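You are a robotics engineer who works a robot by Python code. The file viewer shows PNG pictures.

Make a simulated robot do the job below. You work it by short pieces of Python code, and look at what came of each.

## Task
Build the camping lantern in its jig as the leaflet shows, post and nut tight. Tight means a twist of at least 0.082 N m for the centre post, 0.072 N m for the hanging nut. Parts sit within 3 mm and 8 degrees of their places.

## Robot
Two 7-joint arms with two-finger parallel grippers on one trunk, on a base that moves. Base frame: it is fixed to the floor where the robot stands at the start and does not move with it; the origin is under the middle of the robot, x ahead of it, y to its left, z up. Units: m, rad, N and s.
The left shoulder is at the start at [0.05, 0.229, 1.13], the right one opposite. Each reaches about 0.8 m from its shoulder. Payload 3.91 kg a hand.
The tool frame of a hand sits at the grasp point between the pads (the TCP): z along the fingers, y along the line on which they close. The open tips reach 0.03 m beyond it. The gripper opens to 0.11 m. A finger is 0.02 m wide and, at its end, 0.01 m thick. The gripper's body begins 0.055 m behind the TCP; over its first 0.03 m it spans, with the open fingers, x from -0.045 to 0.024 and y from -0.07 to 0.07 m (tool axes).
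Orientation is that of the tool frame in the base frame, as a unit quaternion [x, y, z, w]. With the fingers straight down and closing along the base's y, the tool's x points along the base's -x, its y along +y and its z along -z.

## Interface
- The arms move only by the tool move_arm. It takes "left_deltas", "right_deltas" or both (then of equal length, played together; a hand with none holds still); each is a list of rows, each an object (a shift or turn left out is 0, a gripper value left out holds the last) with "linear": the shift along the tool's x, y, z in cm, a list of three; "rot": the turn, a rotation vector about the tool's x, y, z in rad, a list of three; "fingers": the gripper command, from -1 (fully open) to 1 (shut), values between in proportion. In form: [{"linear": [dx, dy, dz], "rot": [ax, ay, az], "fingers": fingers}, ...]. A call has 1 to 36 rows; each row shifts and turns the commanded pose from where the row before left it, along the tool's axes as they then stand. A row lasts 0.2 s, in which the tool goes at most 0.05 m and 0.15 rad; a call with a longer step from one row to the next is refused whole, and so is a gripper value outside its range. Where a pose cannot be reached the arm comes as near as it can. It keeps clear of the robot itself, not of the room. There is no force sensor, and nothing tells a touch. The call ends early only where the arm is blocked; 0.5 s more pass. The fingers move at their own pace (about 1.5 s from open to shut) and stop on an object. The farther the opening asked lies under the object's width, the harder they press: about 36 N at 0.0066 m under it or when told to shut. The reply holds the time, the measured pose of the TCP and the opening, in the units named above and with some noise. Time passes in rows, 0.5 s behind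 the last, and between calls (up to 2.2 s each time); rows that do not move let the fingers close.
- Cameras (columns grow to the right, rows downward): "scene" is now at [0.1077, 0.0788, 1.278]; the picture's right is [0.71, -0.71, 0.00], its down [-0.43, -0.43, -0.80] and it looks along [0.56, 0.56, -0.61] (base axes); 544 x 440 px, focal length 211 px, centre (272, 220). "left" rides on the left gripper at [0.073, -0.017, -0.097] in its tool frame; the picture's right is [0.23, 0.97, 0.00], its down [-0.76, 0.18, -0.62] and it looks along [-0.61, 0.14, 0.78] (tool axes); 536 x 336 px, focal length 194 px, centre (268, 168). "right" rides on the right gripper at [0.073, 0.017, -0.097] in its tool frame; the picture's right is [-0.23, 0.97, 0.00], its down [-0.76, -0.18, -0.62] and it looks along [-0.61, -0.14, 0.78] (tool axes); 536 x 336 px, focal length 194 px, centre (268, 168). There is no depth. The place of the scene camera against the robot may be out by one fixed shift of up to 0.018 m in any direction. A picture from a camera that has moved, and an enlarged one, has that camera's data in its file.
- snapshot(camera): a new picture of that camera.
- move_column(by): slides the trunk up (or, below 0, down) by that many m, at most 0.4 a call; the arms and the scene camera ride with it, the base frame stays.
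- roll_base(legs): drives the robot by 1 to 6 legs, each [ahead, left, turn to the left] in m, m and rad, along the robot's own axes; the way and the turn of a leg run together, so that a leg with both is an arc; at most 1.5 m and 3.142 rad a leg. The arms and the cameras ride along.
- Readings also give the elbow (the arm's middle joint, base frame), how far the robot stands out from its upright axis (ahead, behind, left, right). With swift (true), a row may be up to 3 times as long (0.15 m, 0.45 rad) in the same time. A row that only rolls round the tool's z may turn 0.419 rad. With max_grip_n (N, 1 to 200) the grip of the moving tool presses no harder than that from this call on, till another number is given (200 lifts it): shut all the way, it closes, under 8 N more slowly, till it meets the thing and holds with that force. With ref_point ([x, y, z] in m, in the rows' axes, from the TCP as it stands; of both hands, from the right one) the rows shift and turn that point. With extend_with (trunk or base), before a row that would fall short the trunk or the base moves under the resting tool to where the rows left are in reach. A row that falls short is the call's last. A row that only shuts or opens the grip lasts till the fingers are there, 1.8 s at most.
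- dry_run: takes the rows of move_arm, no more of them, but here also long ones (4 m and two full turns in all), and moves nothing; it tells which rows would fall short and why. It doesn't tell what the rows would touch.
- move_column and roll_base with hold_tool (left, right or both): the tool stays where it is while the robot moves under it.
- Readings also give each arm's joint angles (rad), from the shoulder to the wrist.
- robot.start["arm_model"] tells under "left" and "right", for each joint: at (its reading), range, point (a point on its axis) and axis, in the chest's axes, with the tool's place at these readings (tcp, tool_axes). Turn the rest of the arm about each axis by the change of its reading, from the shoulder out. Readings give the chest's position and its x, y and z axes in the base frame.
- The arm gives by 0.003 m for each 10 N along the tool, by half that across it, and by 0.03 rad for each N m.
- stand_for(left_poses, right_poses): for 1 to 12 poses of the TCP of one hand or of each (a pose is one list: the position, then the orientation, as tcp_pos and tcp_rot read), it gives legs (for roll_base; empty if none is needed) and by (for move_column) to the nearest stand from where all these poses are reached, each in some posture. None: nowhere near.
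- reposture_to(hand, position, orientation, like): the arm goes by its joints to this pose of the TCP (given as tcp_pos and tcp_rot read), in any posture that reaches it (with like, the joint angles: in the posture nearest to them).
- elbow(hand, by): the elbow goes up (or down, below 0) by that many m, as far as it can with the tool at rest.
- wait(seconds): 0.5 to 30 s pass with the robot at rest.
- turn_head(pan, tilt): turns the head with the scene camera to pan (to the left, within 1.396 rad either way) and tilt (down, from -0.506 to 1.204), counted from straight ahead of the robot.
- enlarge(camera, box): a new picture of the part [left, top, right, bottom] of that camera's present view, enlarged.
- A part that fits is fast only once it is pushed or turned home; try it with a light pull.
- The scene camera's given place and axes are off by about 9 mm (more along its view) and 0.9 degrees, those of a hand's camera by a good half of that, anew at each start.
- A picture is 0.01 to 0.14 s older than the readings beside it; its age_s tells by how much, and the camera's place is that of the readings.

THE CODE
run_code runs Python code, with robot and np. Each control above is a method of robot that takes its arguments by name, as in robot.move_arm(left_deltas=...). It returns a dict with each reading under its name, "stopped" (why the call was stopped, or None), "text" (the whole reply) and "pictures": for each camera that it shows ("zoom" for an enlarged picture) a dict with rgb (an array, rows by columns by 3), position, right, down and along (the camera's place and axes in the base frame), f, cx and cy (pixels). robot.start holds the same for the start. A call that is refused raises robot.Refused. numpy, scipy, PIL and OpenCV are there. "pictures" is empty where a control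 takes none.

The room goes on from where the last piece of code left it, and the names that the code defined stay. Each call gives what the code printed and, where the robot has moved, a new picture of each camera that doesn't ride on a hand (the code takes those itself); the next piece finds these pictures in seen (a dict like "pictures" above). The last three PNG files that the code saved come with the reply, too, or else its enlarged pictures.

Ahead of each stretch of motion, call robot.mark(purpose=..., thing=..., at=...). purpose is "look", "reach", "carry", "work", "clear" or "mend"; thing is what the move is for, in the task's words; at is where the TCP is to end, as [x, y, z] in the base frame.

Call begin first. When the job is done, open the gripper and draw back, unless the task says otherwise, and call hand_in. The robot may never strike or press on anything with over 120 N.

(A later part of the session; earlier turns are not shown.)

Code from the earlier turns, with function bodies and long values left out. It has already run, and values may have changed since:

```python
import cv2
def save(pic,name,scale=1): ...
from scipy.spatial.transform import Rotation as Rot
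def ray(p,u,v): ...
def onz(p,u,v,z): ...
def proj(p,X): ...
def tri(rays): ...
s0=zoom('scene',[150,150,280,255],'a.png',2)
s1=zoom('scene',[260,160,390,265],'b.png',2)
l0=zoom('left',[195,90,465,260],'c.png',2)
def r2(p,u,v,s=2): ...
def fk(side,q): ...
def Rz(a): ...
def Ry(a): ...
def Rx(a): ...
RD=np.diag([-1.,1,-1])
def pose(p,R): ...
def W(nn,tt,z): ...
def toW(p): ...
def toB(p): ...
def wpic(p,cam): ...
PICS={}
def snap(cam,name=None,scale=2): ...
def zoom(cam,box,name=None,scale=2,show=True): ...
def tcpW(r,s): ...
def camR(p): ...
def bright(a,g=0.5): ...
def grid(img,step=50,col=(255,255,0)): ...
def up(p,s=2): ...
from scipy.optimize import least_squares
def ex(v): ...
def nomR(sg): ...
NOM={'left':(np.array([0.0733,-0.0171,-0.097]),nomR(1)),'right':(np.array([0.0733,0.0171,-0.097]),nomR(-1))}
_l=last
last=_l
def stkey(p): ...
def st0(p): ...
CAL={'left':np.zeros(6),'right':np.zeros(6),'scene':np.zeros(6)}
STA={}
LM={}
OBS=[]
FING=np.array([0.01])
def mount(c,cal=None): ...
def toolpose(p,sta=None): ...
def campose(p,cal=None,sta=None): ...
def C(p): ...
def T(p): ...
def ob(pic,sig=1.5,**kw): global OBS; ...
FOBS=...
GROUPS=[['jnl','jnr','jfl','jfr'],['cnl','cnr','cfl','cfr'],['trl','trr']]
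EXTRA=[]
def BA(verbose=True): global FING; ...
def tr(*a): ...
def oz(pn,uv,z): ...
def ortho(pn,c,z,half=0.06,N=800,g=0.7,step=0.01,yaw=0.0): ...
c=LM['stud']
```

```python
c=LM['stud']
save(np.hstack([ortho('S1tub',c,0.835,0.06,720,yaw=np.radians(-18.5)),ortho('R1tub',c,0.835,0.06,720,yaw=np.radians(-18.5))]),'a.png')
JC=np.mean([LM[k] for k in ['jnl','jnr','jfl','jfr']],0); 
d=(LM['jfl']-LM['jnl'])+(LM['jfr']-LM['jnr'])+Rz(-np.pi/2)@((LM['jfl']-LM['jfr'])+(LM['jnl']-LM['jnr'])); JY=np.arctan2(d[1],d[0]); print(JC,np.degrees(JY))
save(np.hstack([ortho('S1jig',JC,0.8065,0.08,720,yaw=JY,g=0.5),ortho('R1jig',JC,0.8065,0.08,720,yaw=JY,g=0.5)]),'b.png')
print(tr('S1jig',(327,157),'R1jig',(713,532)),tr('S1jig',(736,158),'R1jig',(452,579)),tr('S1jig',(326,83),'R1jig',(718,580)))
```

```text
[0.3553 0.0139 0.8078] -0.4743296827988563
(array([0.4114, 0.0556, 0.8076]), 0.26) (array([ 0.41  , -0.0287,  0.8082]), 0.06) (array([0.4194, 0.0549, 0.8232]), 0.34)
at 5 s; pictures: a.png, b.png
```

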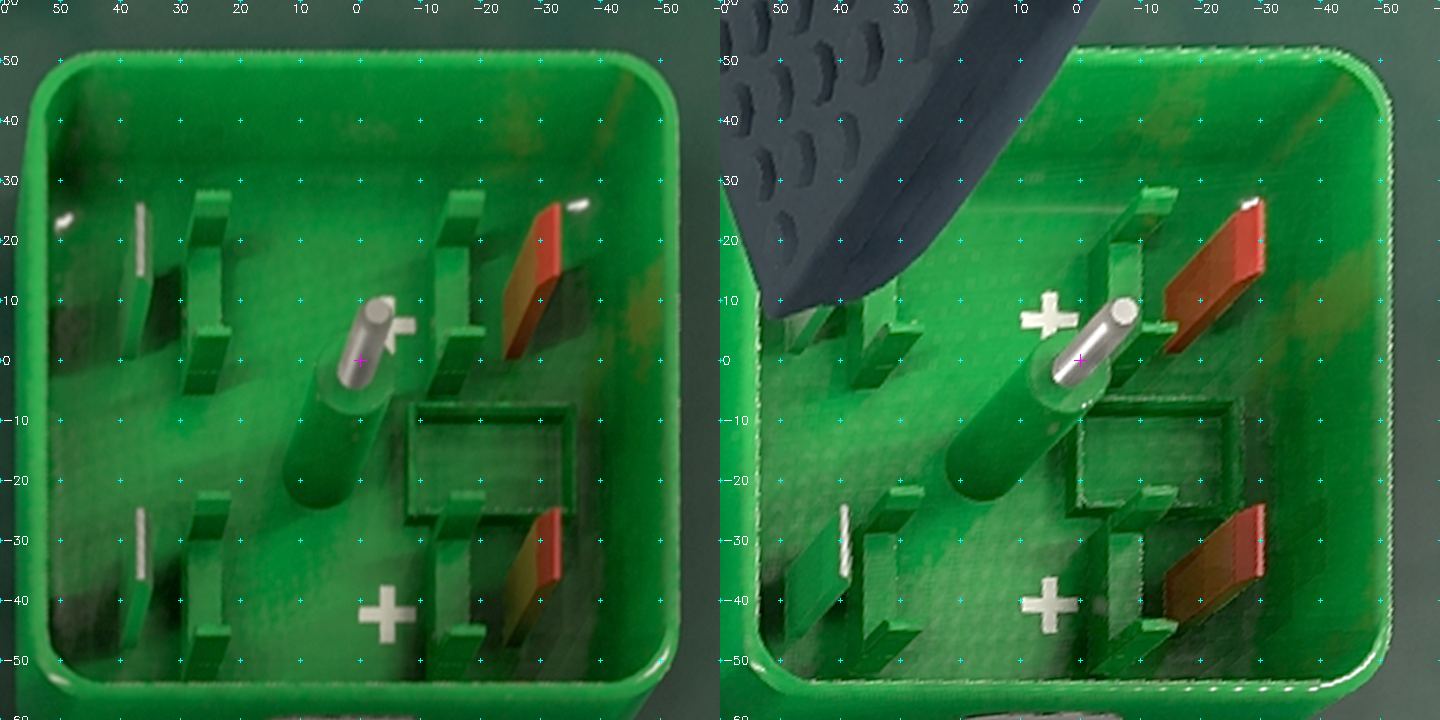

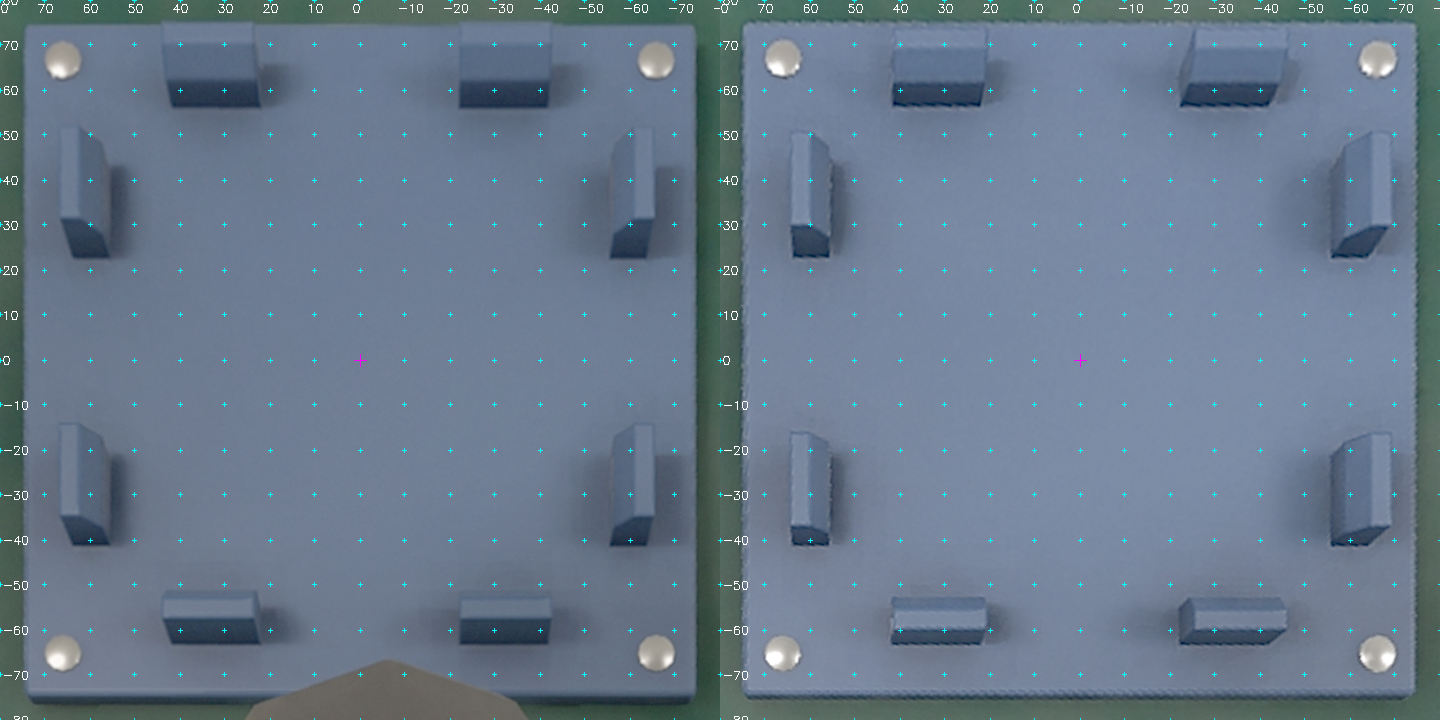

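```python
from scipy.spatial.transform import Slerp
CMD={}; WID={'left':0.11,'right':0.11}; LOG=[]
for s,nm in [('left','L1'),('right','R1')]:
    P,R=toolpose(PICS[nm]); CMD[s]=(P.copy(),RD.copy())
    print(s,P,Rot.from_matrix(R@RD.T).as_rotvec())
def D(yaw=0,tilt=0,roll=0):
    "fingers down; yaw deg about z; tilt deg leans the fingers forward (about the closing line)"
    return Rz(np.radians(yaw))@Ry(-np.radians(tilt))@Rx(np.radians(roll))@RD
def wp(p=None,R=None,w=None,v=0.042,r=0.03,om=0.13): return dict(p=p,R=R,w=w,v=v,r=r,om=om)
def plan(hand,wps,start=None,acc=0.018):
    P,R=CMD[hand] if start is None else start
    Ps=[np.array(P,float)];Rs=[R];Ws=[WID[hand]]
    for q in wps:
        Ps.append(np.array(Ps[-1] if q['p'] is None else q['p'],float));Rs.append(Rs[-1] if q['R'] is None else q['R']);Ws.append(Ws[-1] if q['w'] is None else q['w'])
    m=len(wps);Ps=np.array(Ps);Ls=np.linalg.norm(np.diff(Ps,axis=0),axis=1)
    u=np.linspace(0,m,200*m+1); seg=np.minimum(u.astype(int),m-1); fr=u-seg
    X=Ps[seg]+(Ps[seg+1]-Ps[seg])*fr[:,None]
    for k in range(1,m):
        rr=min(wps[k-1]['r'],0.5*Ls[k-1],0.5*Ls[k])
        if rr<1e-4: continue
        a=rr/Ls[k-1];b=rr/Ls[k];A=Ps[k]+(Ps[k-1]-Ps[k])*a;B=Ps[k]+(Ps[k+1]-Ps[k])*b
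        sel=(u>k-a)&(u<k+b); s_=np.where(u[sel]<k,0.5*(u[sel]-k+a)/a,0.5+0.5*(u[sel]-k)/b)[:,None]
        X[sel]=(1-s_)**2*A+2*s_*(1-s_)*Ps[k]+s_**2*B
    sl=Slerp(np.arange(m+1),Rot.from_matrix(np.array(Rs))); Q=sl(u); Wd=np.interp(u,np.arange(m+1),Ws)
    ds=np.linalg.norm(np.diff(X,axis=0),axis=1); dth=(Q[:-1].inv()*Q[1:]).magnitude(); dw=np.abs(np.diff(Wd))
    vs=np.array([q['v'] for q in wps])[seg[:-1]]; om=np.array([q['om'] for q in wps])[seg[:-1]]
    dl=np.maximum(np.maximum(ds,dth*0.15),dw)+1e-9
    vmax=dl/np.maximum(np.maximum(np.maximum(ds/vs,dth/om),dw/0.015),1e-9)
    v=np.minimum(vmax,0.2).copy(); v[0]=min(v[0],acc*0.5); v[-1]=min(v[-1],acc*0.4)
    for i in range(1,len(v)): v[i]=min(v[i],np.sqrt(v[i-1]**2+2*acc*dl[i]))
    for i in range(len(v)-2,-1,-1): v[i]=min(v[i],np.sqrt(v[i+1]**2+2*acc*dl[i]))
    tt=np.concatenate([[0],np.cumsum(dl/v)]); N=max(1,int(np.ceil(tt[-1]-0.02)))
    uu=np.interp(np.arange(1,N+1)*tt[-1]/N,tt,u); uu[-1]=m
    return [(np.array([np.interp(x,u,X[:,j]) for j in range(3)]),sl(x).as_matrix(),float(np.interp(x,u,Wd))) for x in uu]
def torows(hand,poses):
    P,R=CMD[hand];rows=[]
    for p,Rn,w in poses:
        rows.append(dict(linear=[float(x) for x in R.T@(p-P)*100],rot=[float(x) for x in Rot.from_matrix(R.T@Rn).as_rotvec()],fingers=float(np.clip(1-w/0.055,-1,1))))
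        P,R=p,Rn
    return rows
def status(hands=('left','right')):
    for s in hands:
        P,R=tcpW(last,s)
        print(s,'t',last['time'],'P',P,'err mm',((P-CMD[s][0])*1000).round(1),'rot err',Rot.from_matrix(R@CMD[s][1].T).as_rotvec().round(4),'w',last[s+'_width'],'q',last[s+'_joint angles'],'elbow',toW(last[s+'_elbow']).round(3),'chest z',last['chest position'][2])
def run(left=None,right=None,dry=False,**kw):
    global last
    pl={k:list(v) for k,v in [('left',left),('right',right)] if v}
    N=max(len(v) for v in pl.values())
    for v in pl.values(): v+= [v[-1]]*(N-len(v))
    if dry:
        r=robot.dry_run(**{k+'_deltas':torows(k,v[:: (1 if N<=36 else 2)][:35]+([v[-1]] if N>35 else [])) for k,v in pl.items()}); print(N,'rows:',r['text']); return r
    for i in range(0,N,36):
        r=robot.move_arm(**{k+'_deltas':torows(k,v[i:i+36]) for k,v in pl.items()},**kw); last=r
        for k,v in pl.items():
            e=v[i:i+36][-1]; CMD[k]=(e[0].copy(),e[1].copy()); WID[k]=e[2]; LOG.append((k,r['time'],CMD[k],tcpW(r,k),r[k+'_joint angles']))
        if r['stopped']:
            print('STOPPED',r['stopped']); print(r['text']); break
    status(pl.keys()); return r
def go(hand,*wps,dry=False,**kw): return run(**{hand:plan(hand,list(wps))},dry=dry,**kw)
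def mark(purpose,thing,p): robot.mark(purpose=purpose,thing=thing,at=[float(x) for x in toB(p)])
def V(*a): return np.array(a,float)
TUB=V(0.3483,-0.1765,0)
w1=[wp(V(0.335,-0.14,0.99),D(-14),0.04,r=0.08),wp(TUB+V(0,0,0.895),D(-18.5),0.030)]
go('right',*w1,dry=True)
```

```text
left [0.3162 0.414  1.0839] [-0.0001  0.0008 -0.0017]
right [0.2834 0.0489 1.0737] [ 0.0005 -0.0006  0.0003]
9 rows: every row is in reach
at 5 s; pictures: scene
```

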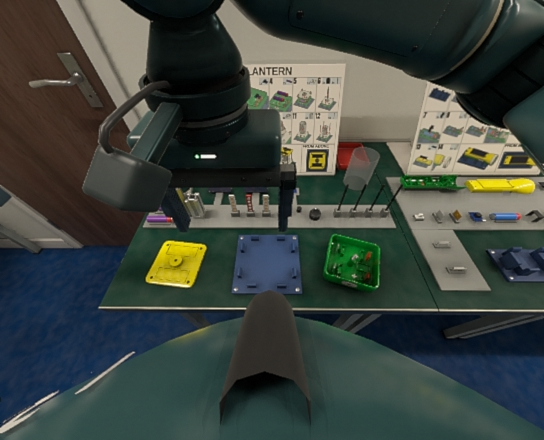

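```python
mark('reach','green base tub',TUB+V(0,0,0.846))
go('right',*w1)
snap('right','R2'); zoom('right',[170,90,370,215],'R2z')
```

```text
right t 7.9 P [ 0.3476 -0.1772  0.8921] err mm [-0.7 -0.7 -2.9] rot err [ 0.0014  0.0037 -0.0031] w 0.0306 q [1.379, 0.916, -1.534, 2.222, 1.412, -1.548, 1.634] elbow [ 0.251 -0.46   1.093] chest z 1.1306
at 8 s; pictures: scene, R2.png, R2z.png
```

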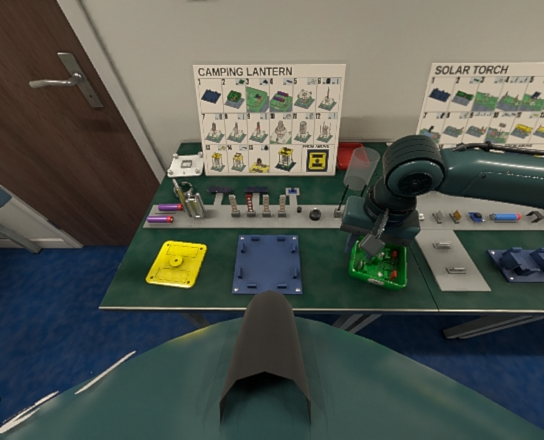

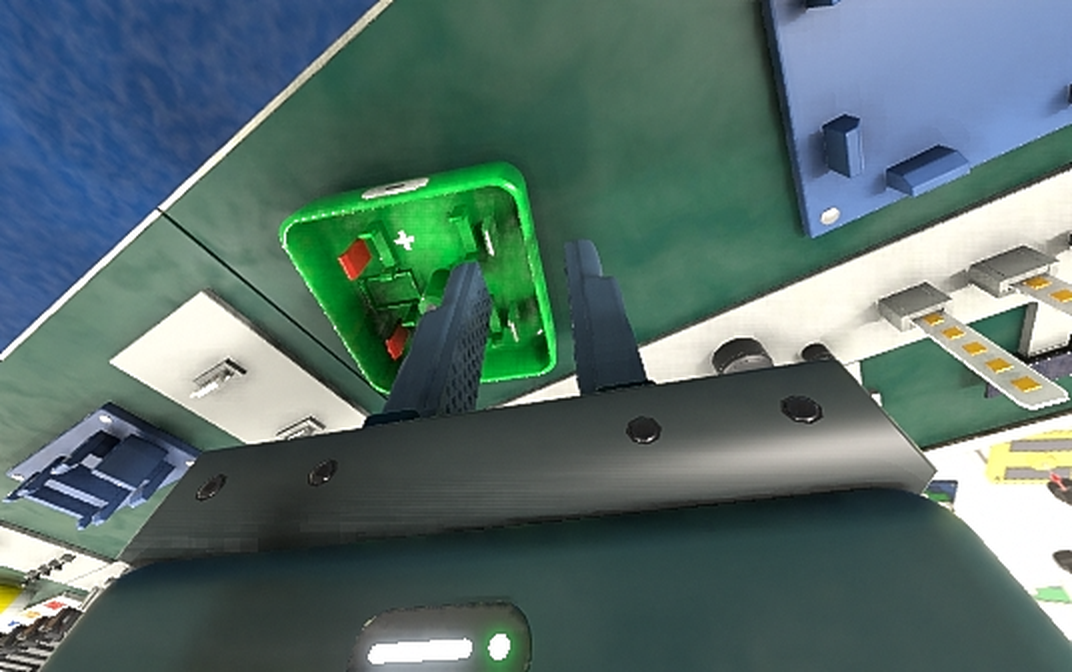

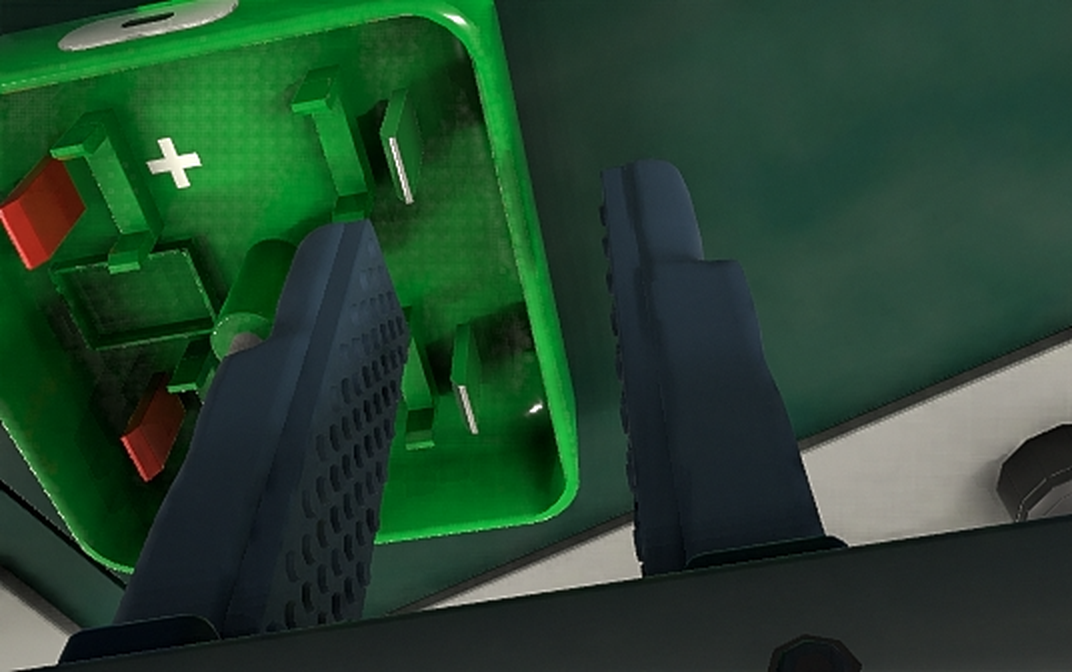

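```python
p=C('R2'); print(p['position'],p['age_s'] if 'age_s' in p else None)
for k in ['jfr','stud','plusn']: print(k,proj(p,LM[k])*2)
print(last['text'])
snap('right','R2b'); zoom('scene',[320,150,455,300],'S2')
print(proj(C('S2'),tcpW(last,'right')[0])*2, proj(C('S2'),LM['stud'])*2)
```

```text
[ 0.2891 -0.1352  0.9906] 0.032
jfr [831.0469 215.2684]
stud [528.3394 258.3355]
plusn [491.9786 170.2476]
time: 7.9
left_tcp_pos: [0.2743, 0.9185, 1.0843]
left_tcp_rot: [-0.202, 0.979, 0.0, 0.0]
left_width: 0.1101
left_joint angles: [0.293, 1.805, 0.051, 2.032, 1.934, -1.773, 0.469]
left_elbow: [-0.0191, 0.9173, 1.208]
right_tcp_pos: [0.5381, 0.3868, 0.8921]
right_tcp_rot: [-0.041, 0.999, 0.0, -0.002]
right_width: 0.0306
right_joint angles: [1.379, 0.916, -1.534, 2.222, 1.412, -1.548, 1.634]
right_elbow: [0.5615, 0.0887, 1.0935]
right joints allow a turn about the tool's z of: [1.396, -4.538]
trunk travel left (down, up): [-0.35, 0.153]
robot x, y, heading: [0.15, 0.4121, 0.408]
stands out: [0.396, 0.295, 0.598, 0.522]
chest position: [0.1472, 0.4108, 1.1306]
chest axes: [[0.9175, 0.3977, 0.0], [-0.3977, 0.9175, 0.0], [0.0, 0.0, 1.0]]
head pan, tilt: [0.002, 0.901]
[396.2437 554.1997] [354.1344 617.0171]
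at 8 s; pictures: R2b.png, S2.png
```

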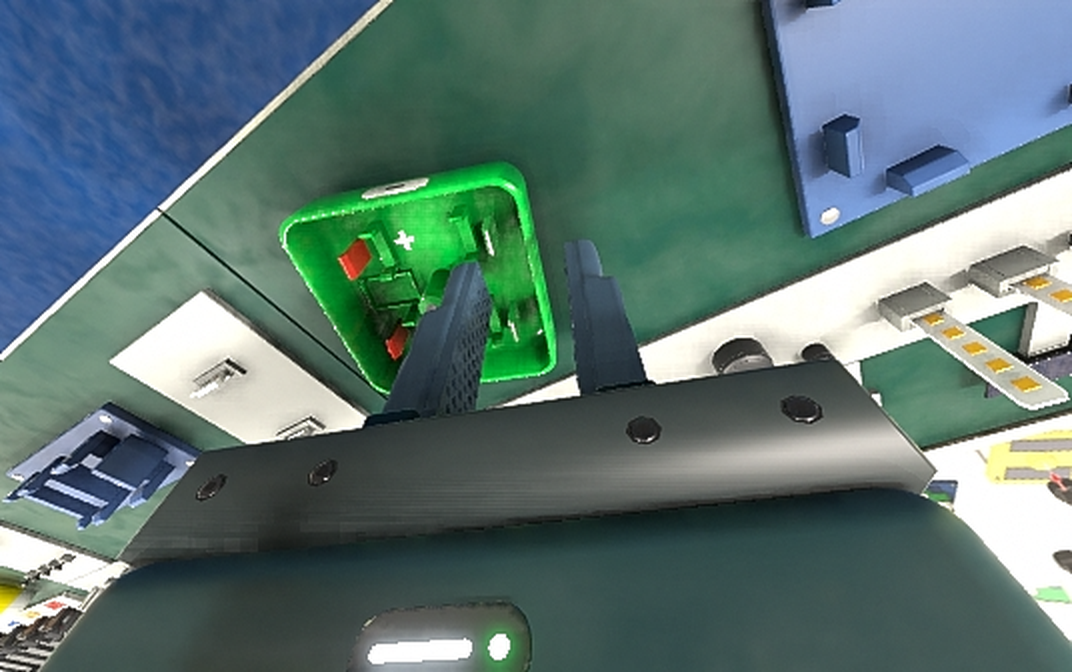

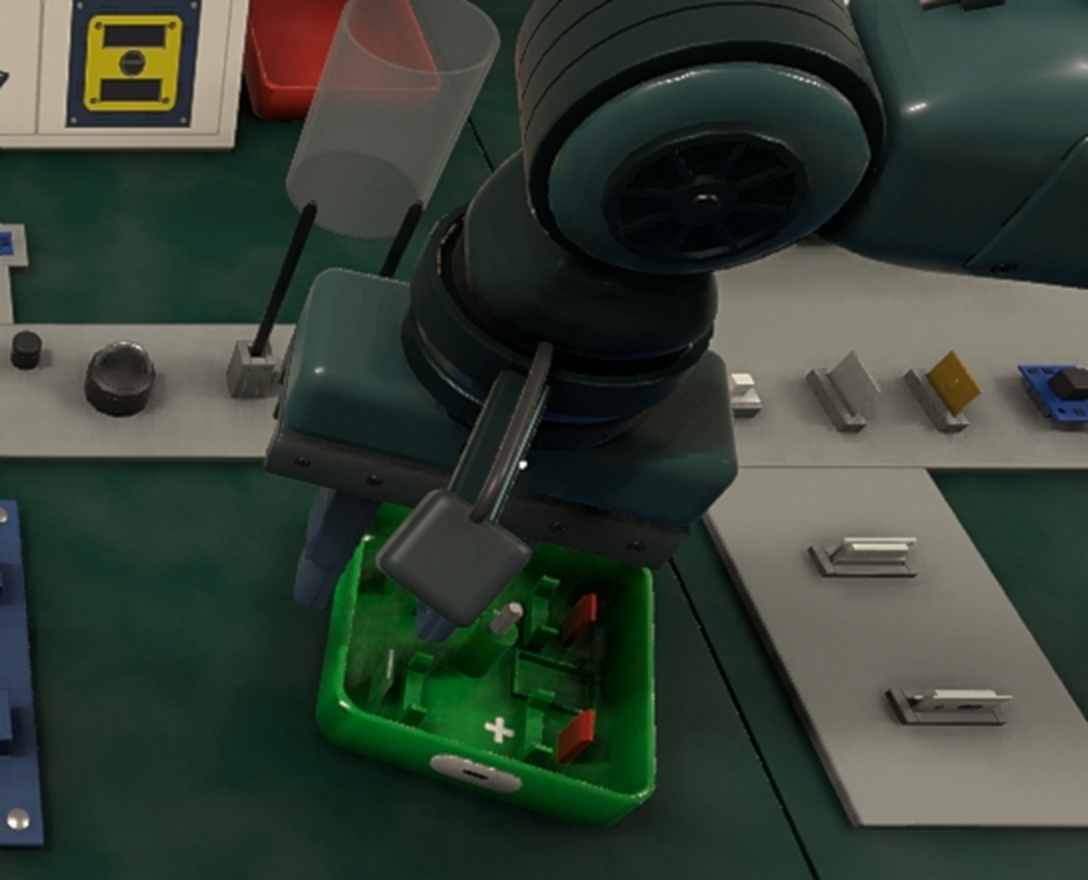

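```python
zoom('scene',[335,225,425,298],'S2tub')
zoom('right',[135,75,295,200],'R2tub')
zoom('scene',[135,140,330,298],'S2all')
```

```text
at 8 s; pictures: S2tub.png, R2tub.png, S2all.png
```

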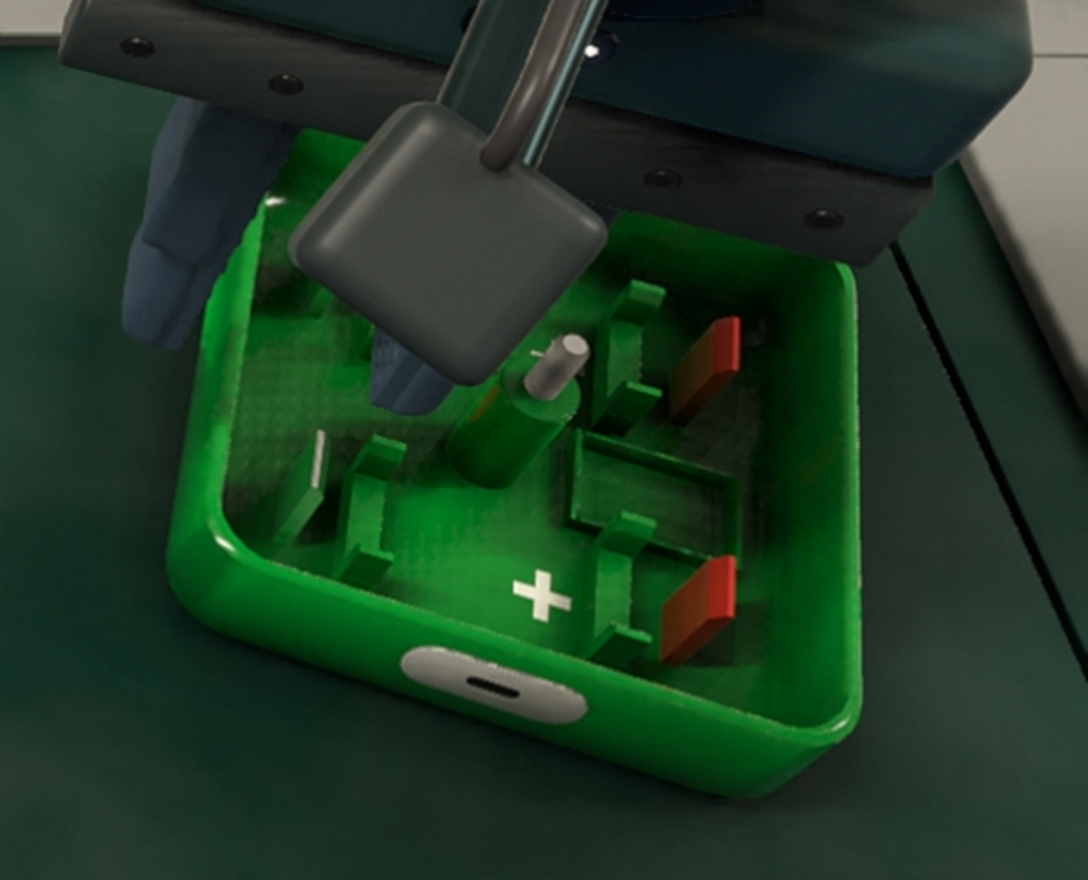

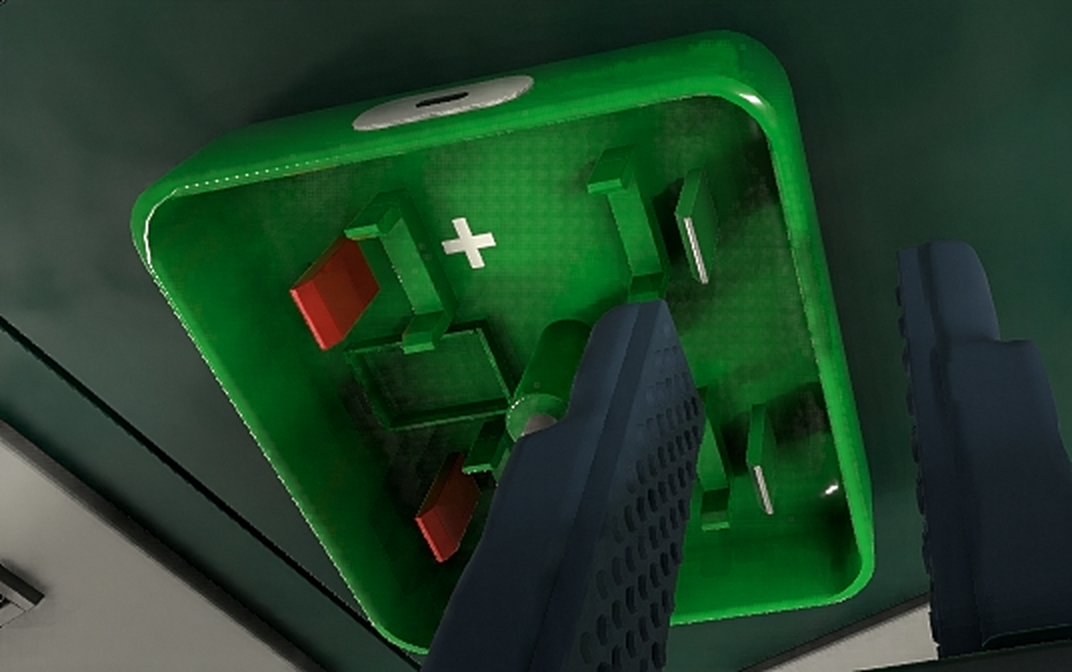

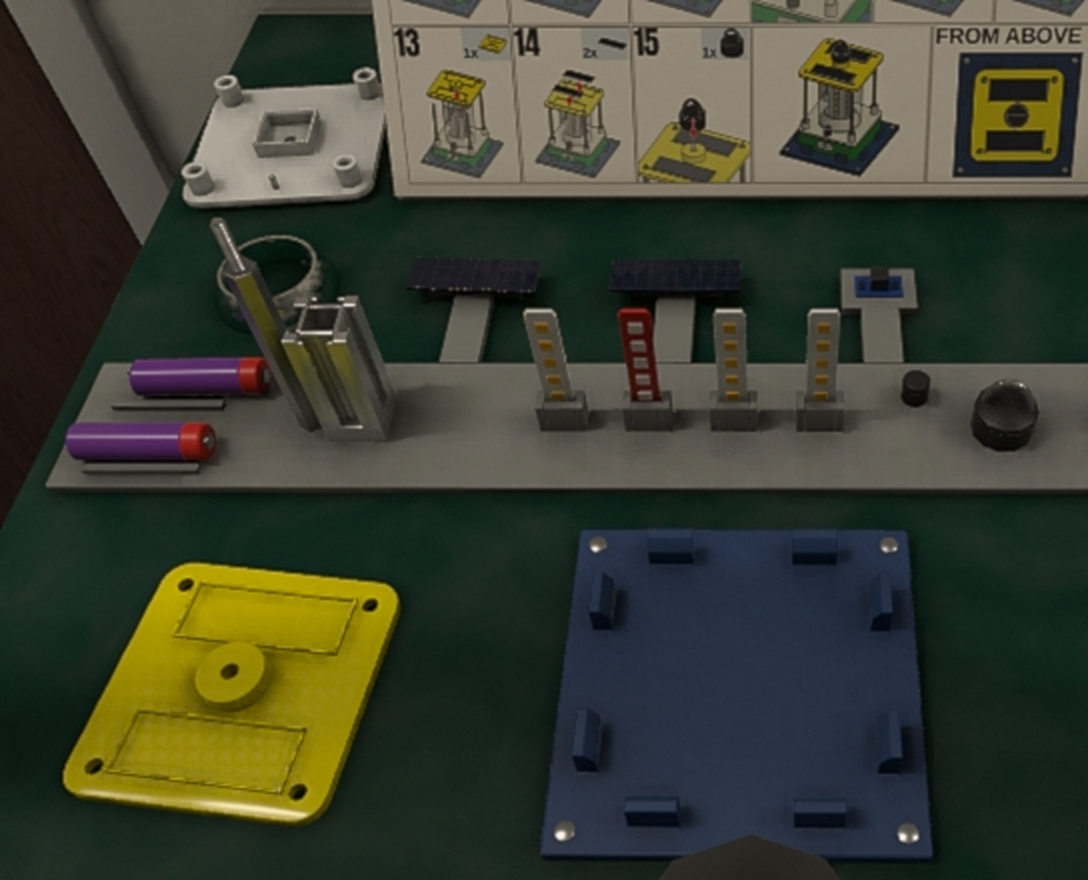

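```python
zoom('scene',[195,76,273,139],'leaf1',2.4)
zoom('scene',[268,76,346,139],'leaf2',2.4)
zoom('scene',[198,112,276,175],'leaf3',2.4)
zoom('scene',[265,112,343,175],'leaf4',2.4,show=False)
```

```text
at 8 s; pictures: leaf1.png, leaf2.png, leaf3.png
```

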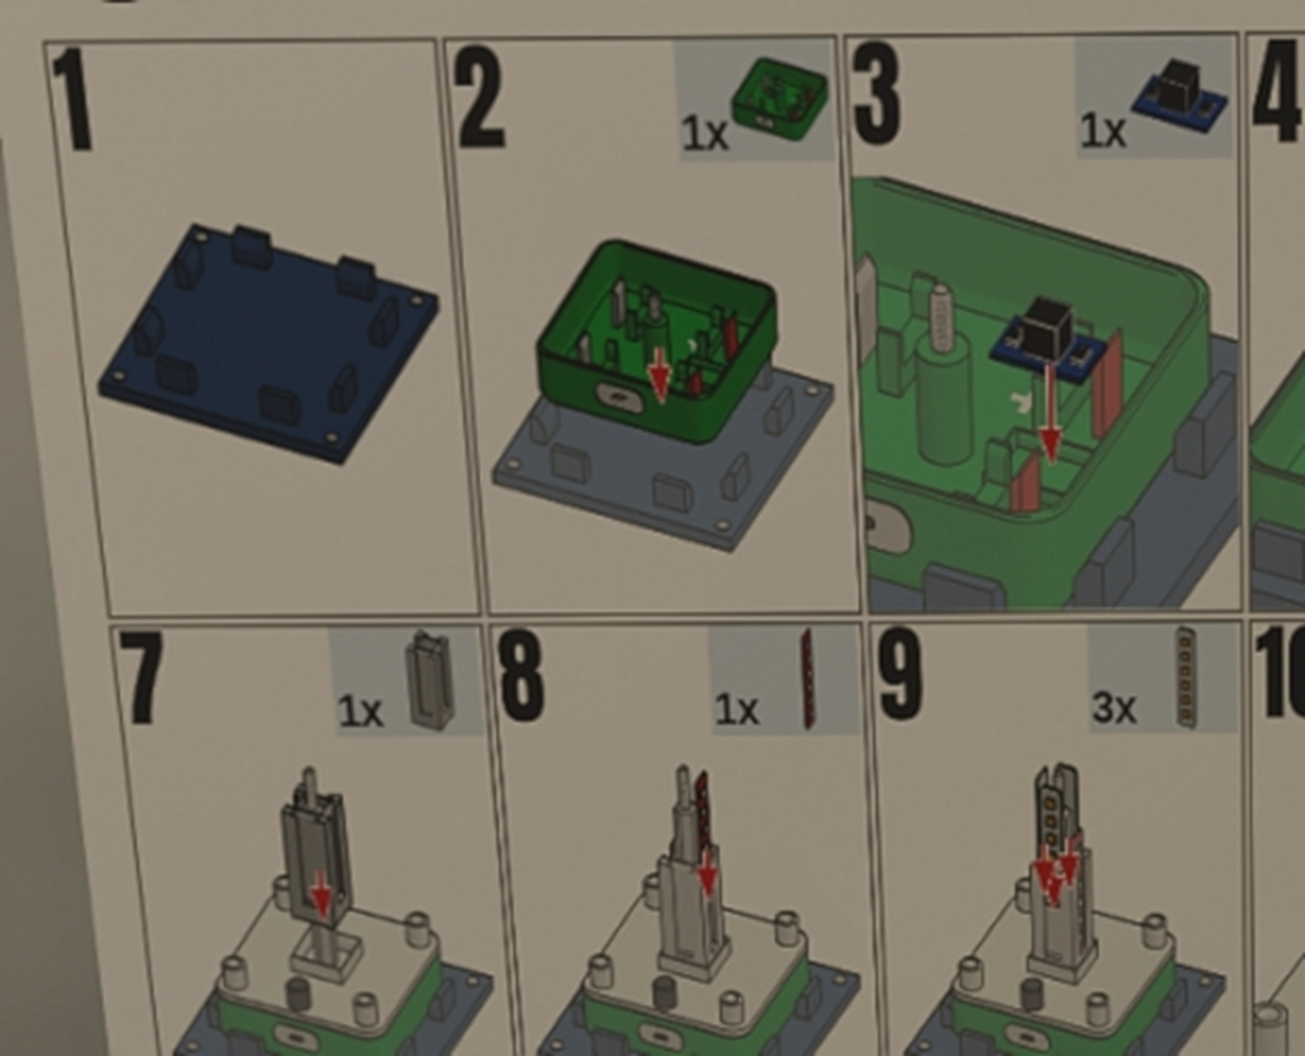

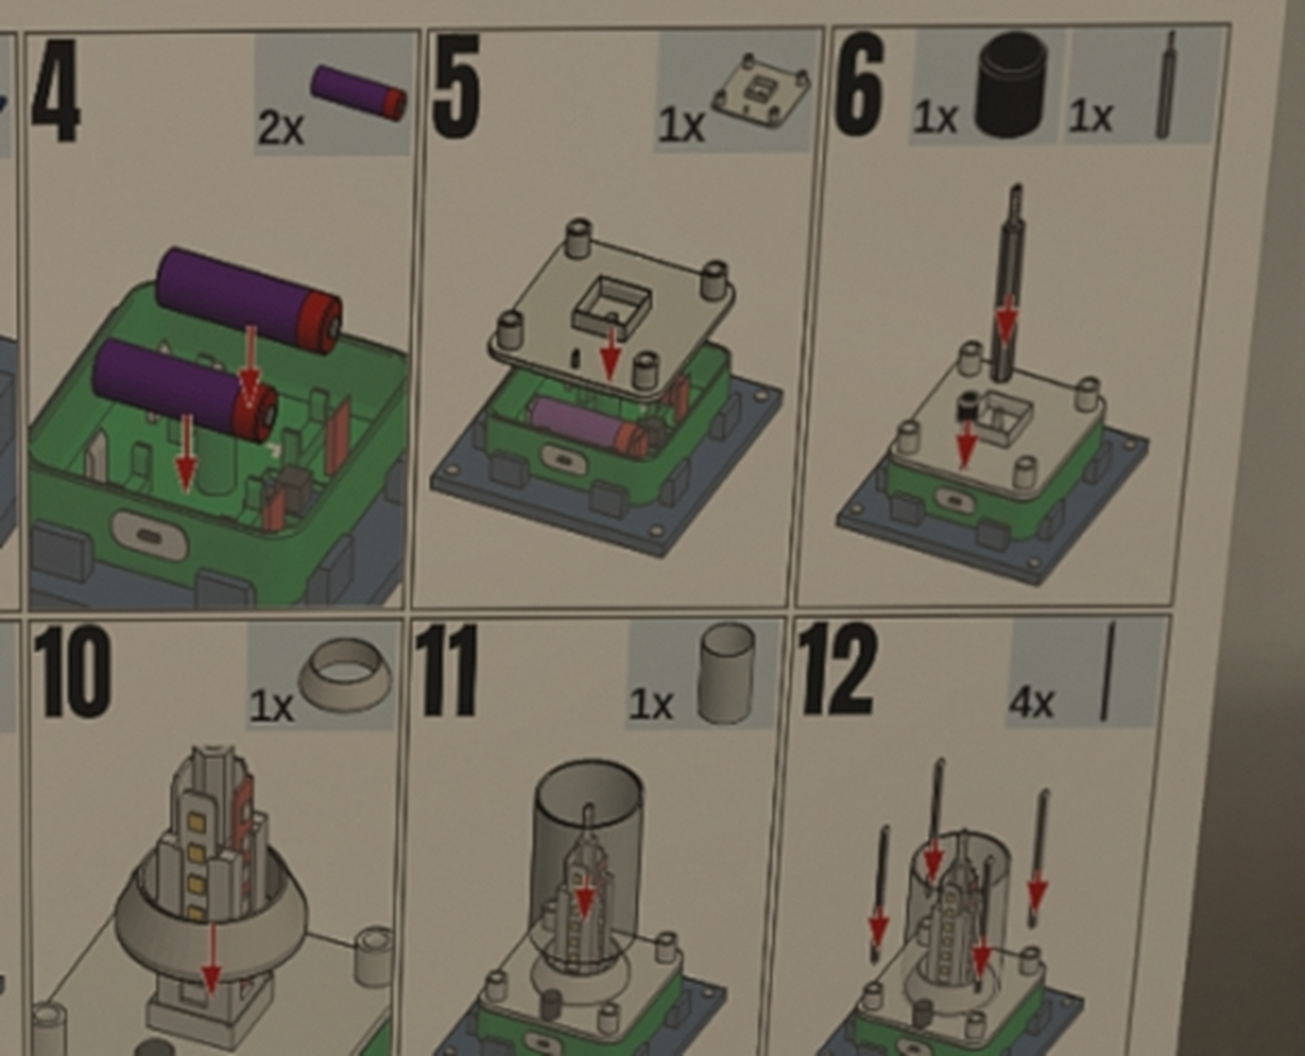

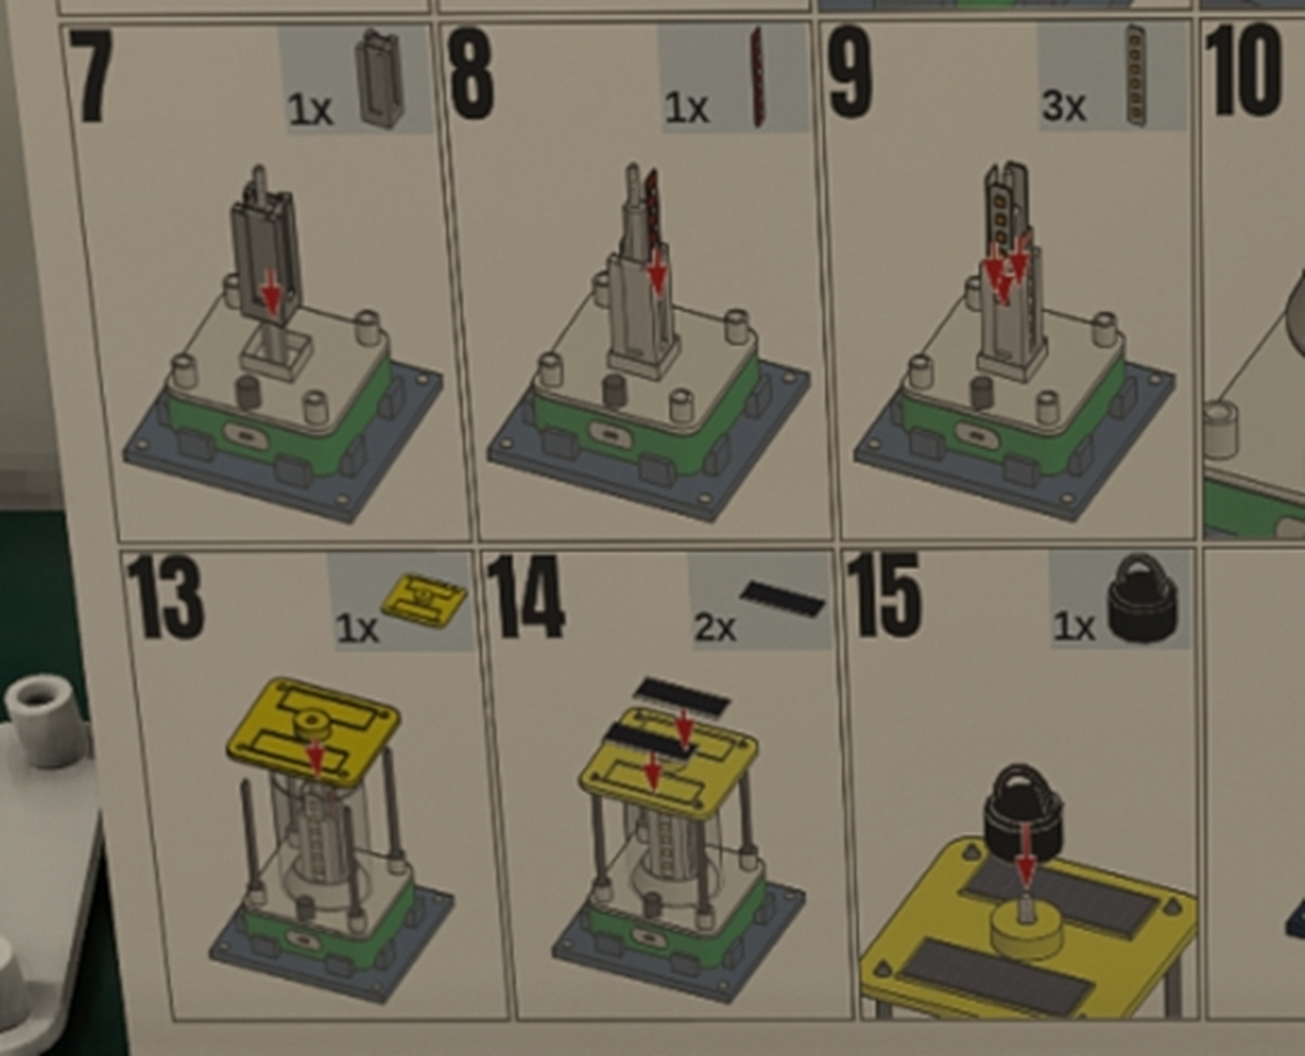

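```python
save(PICS['leaf4'],'leaf4.png',2.4)
zoom('scene',[140,148,230,228],'S2a',2.4)
zoom('scene',[225,165,325,228],'S2b',2.4)
```

```text
at 8 s; pictures: leaf4.png, S2a.png, S2b.png
```

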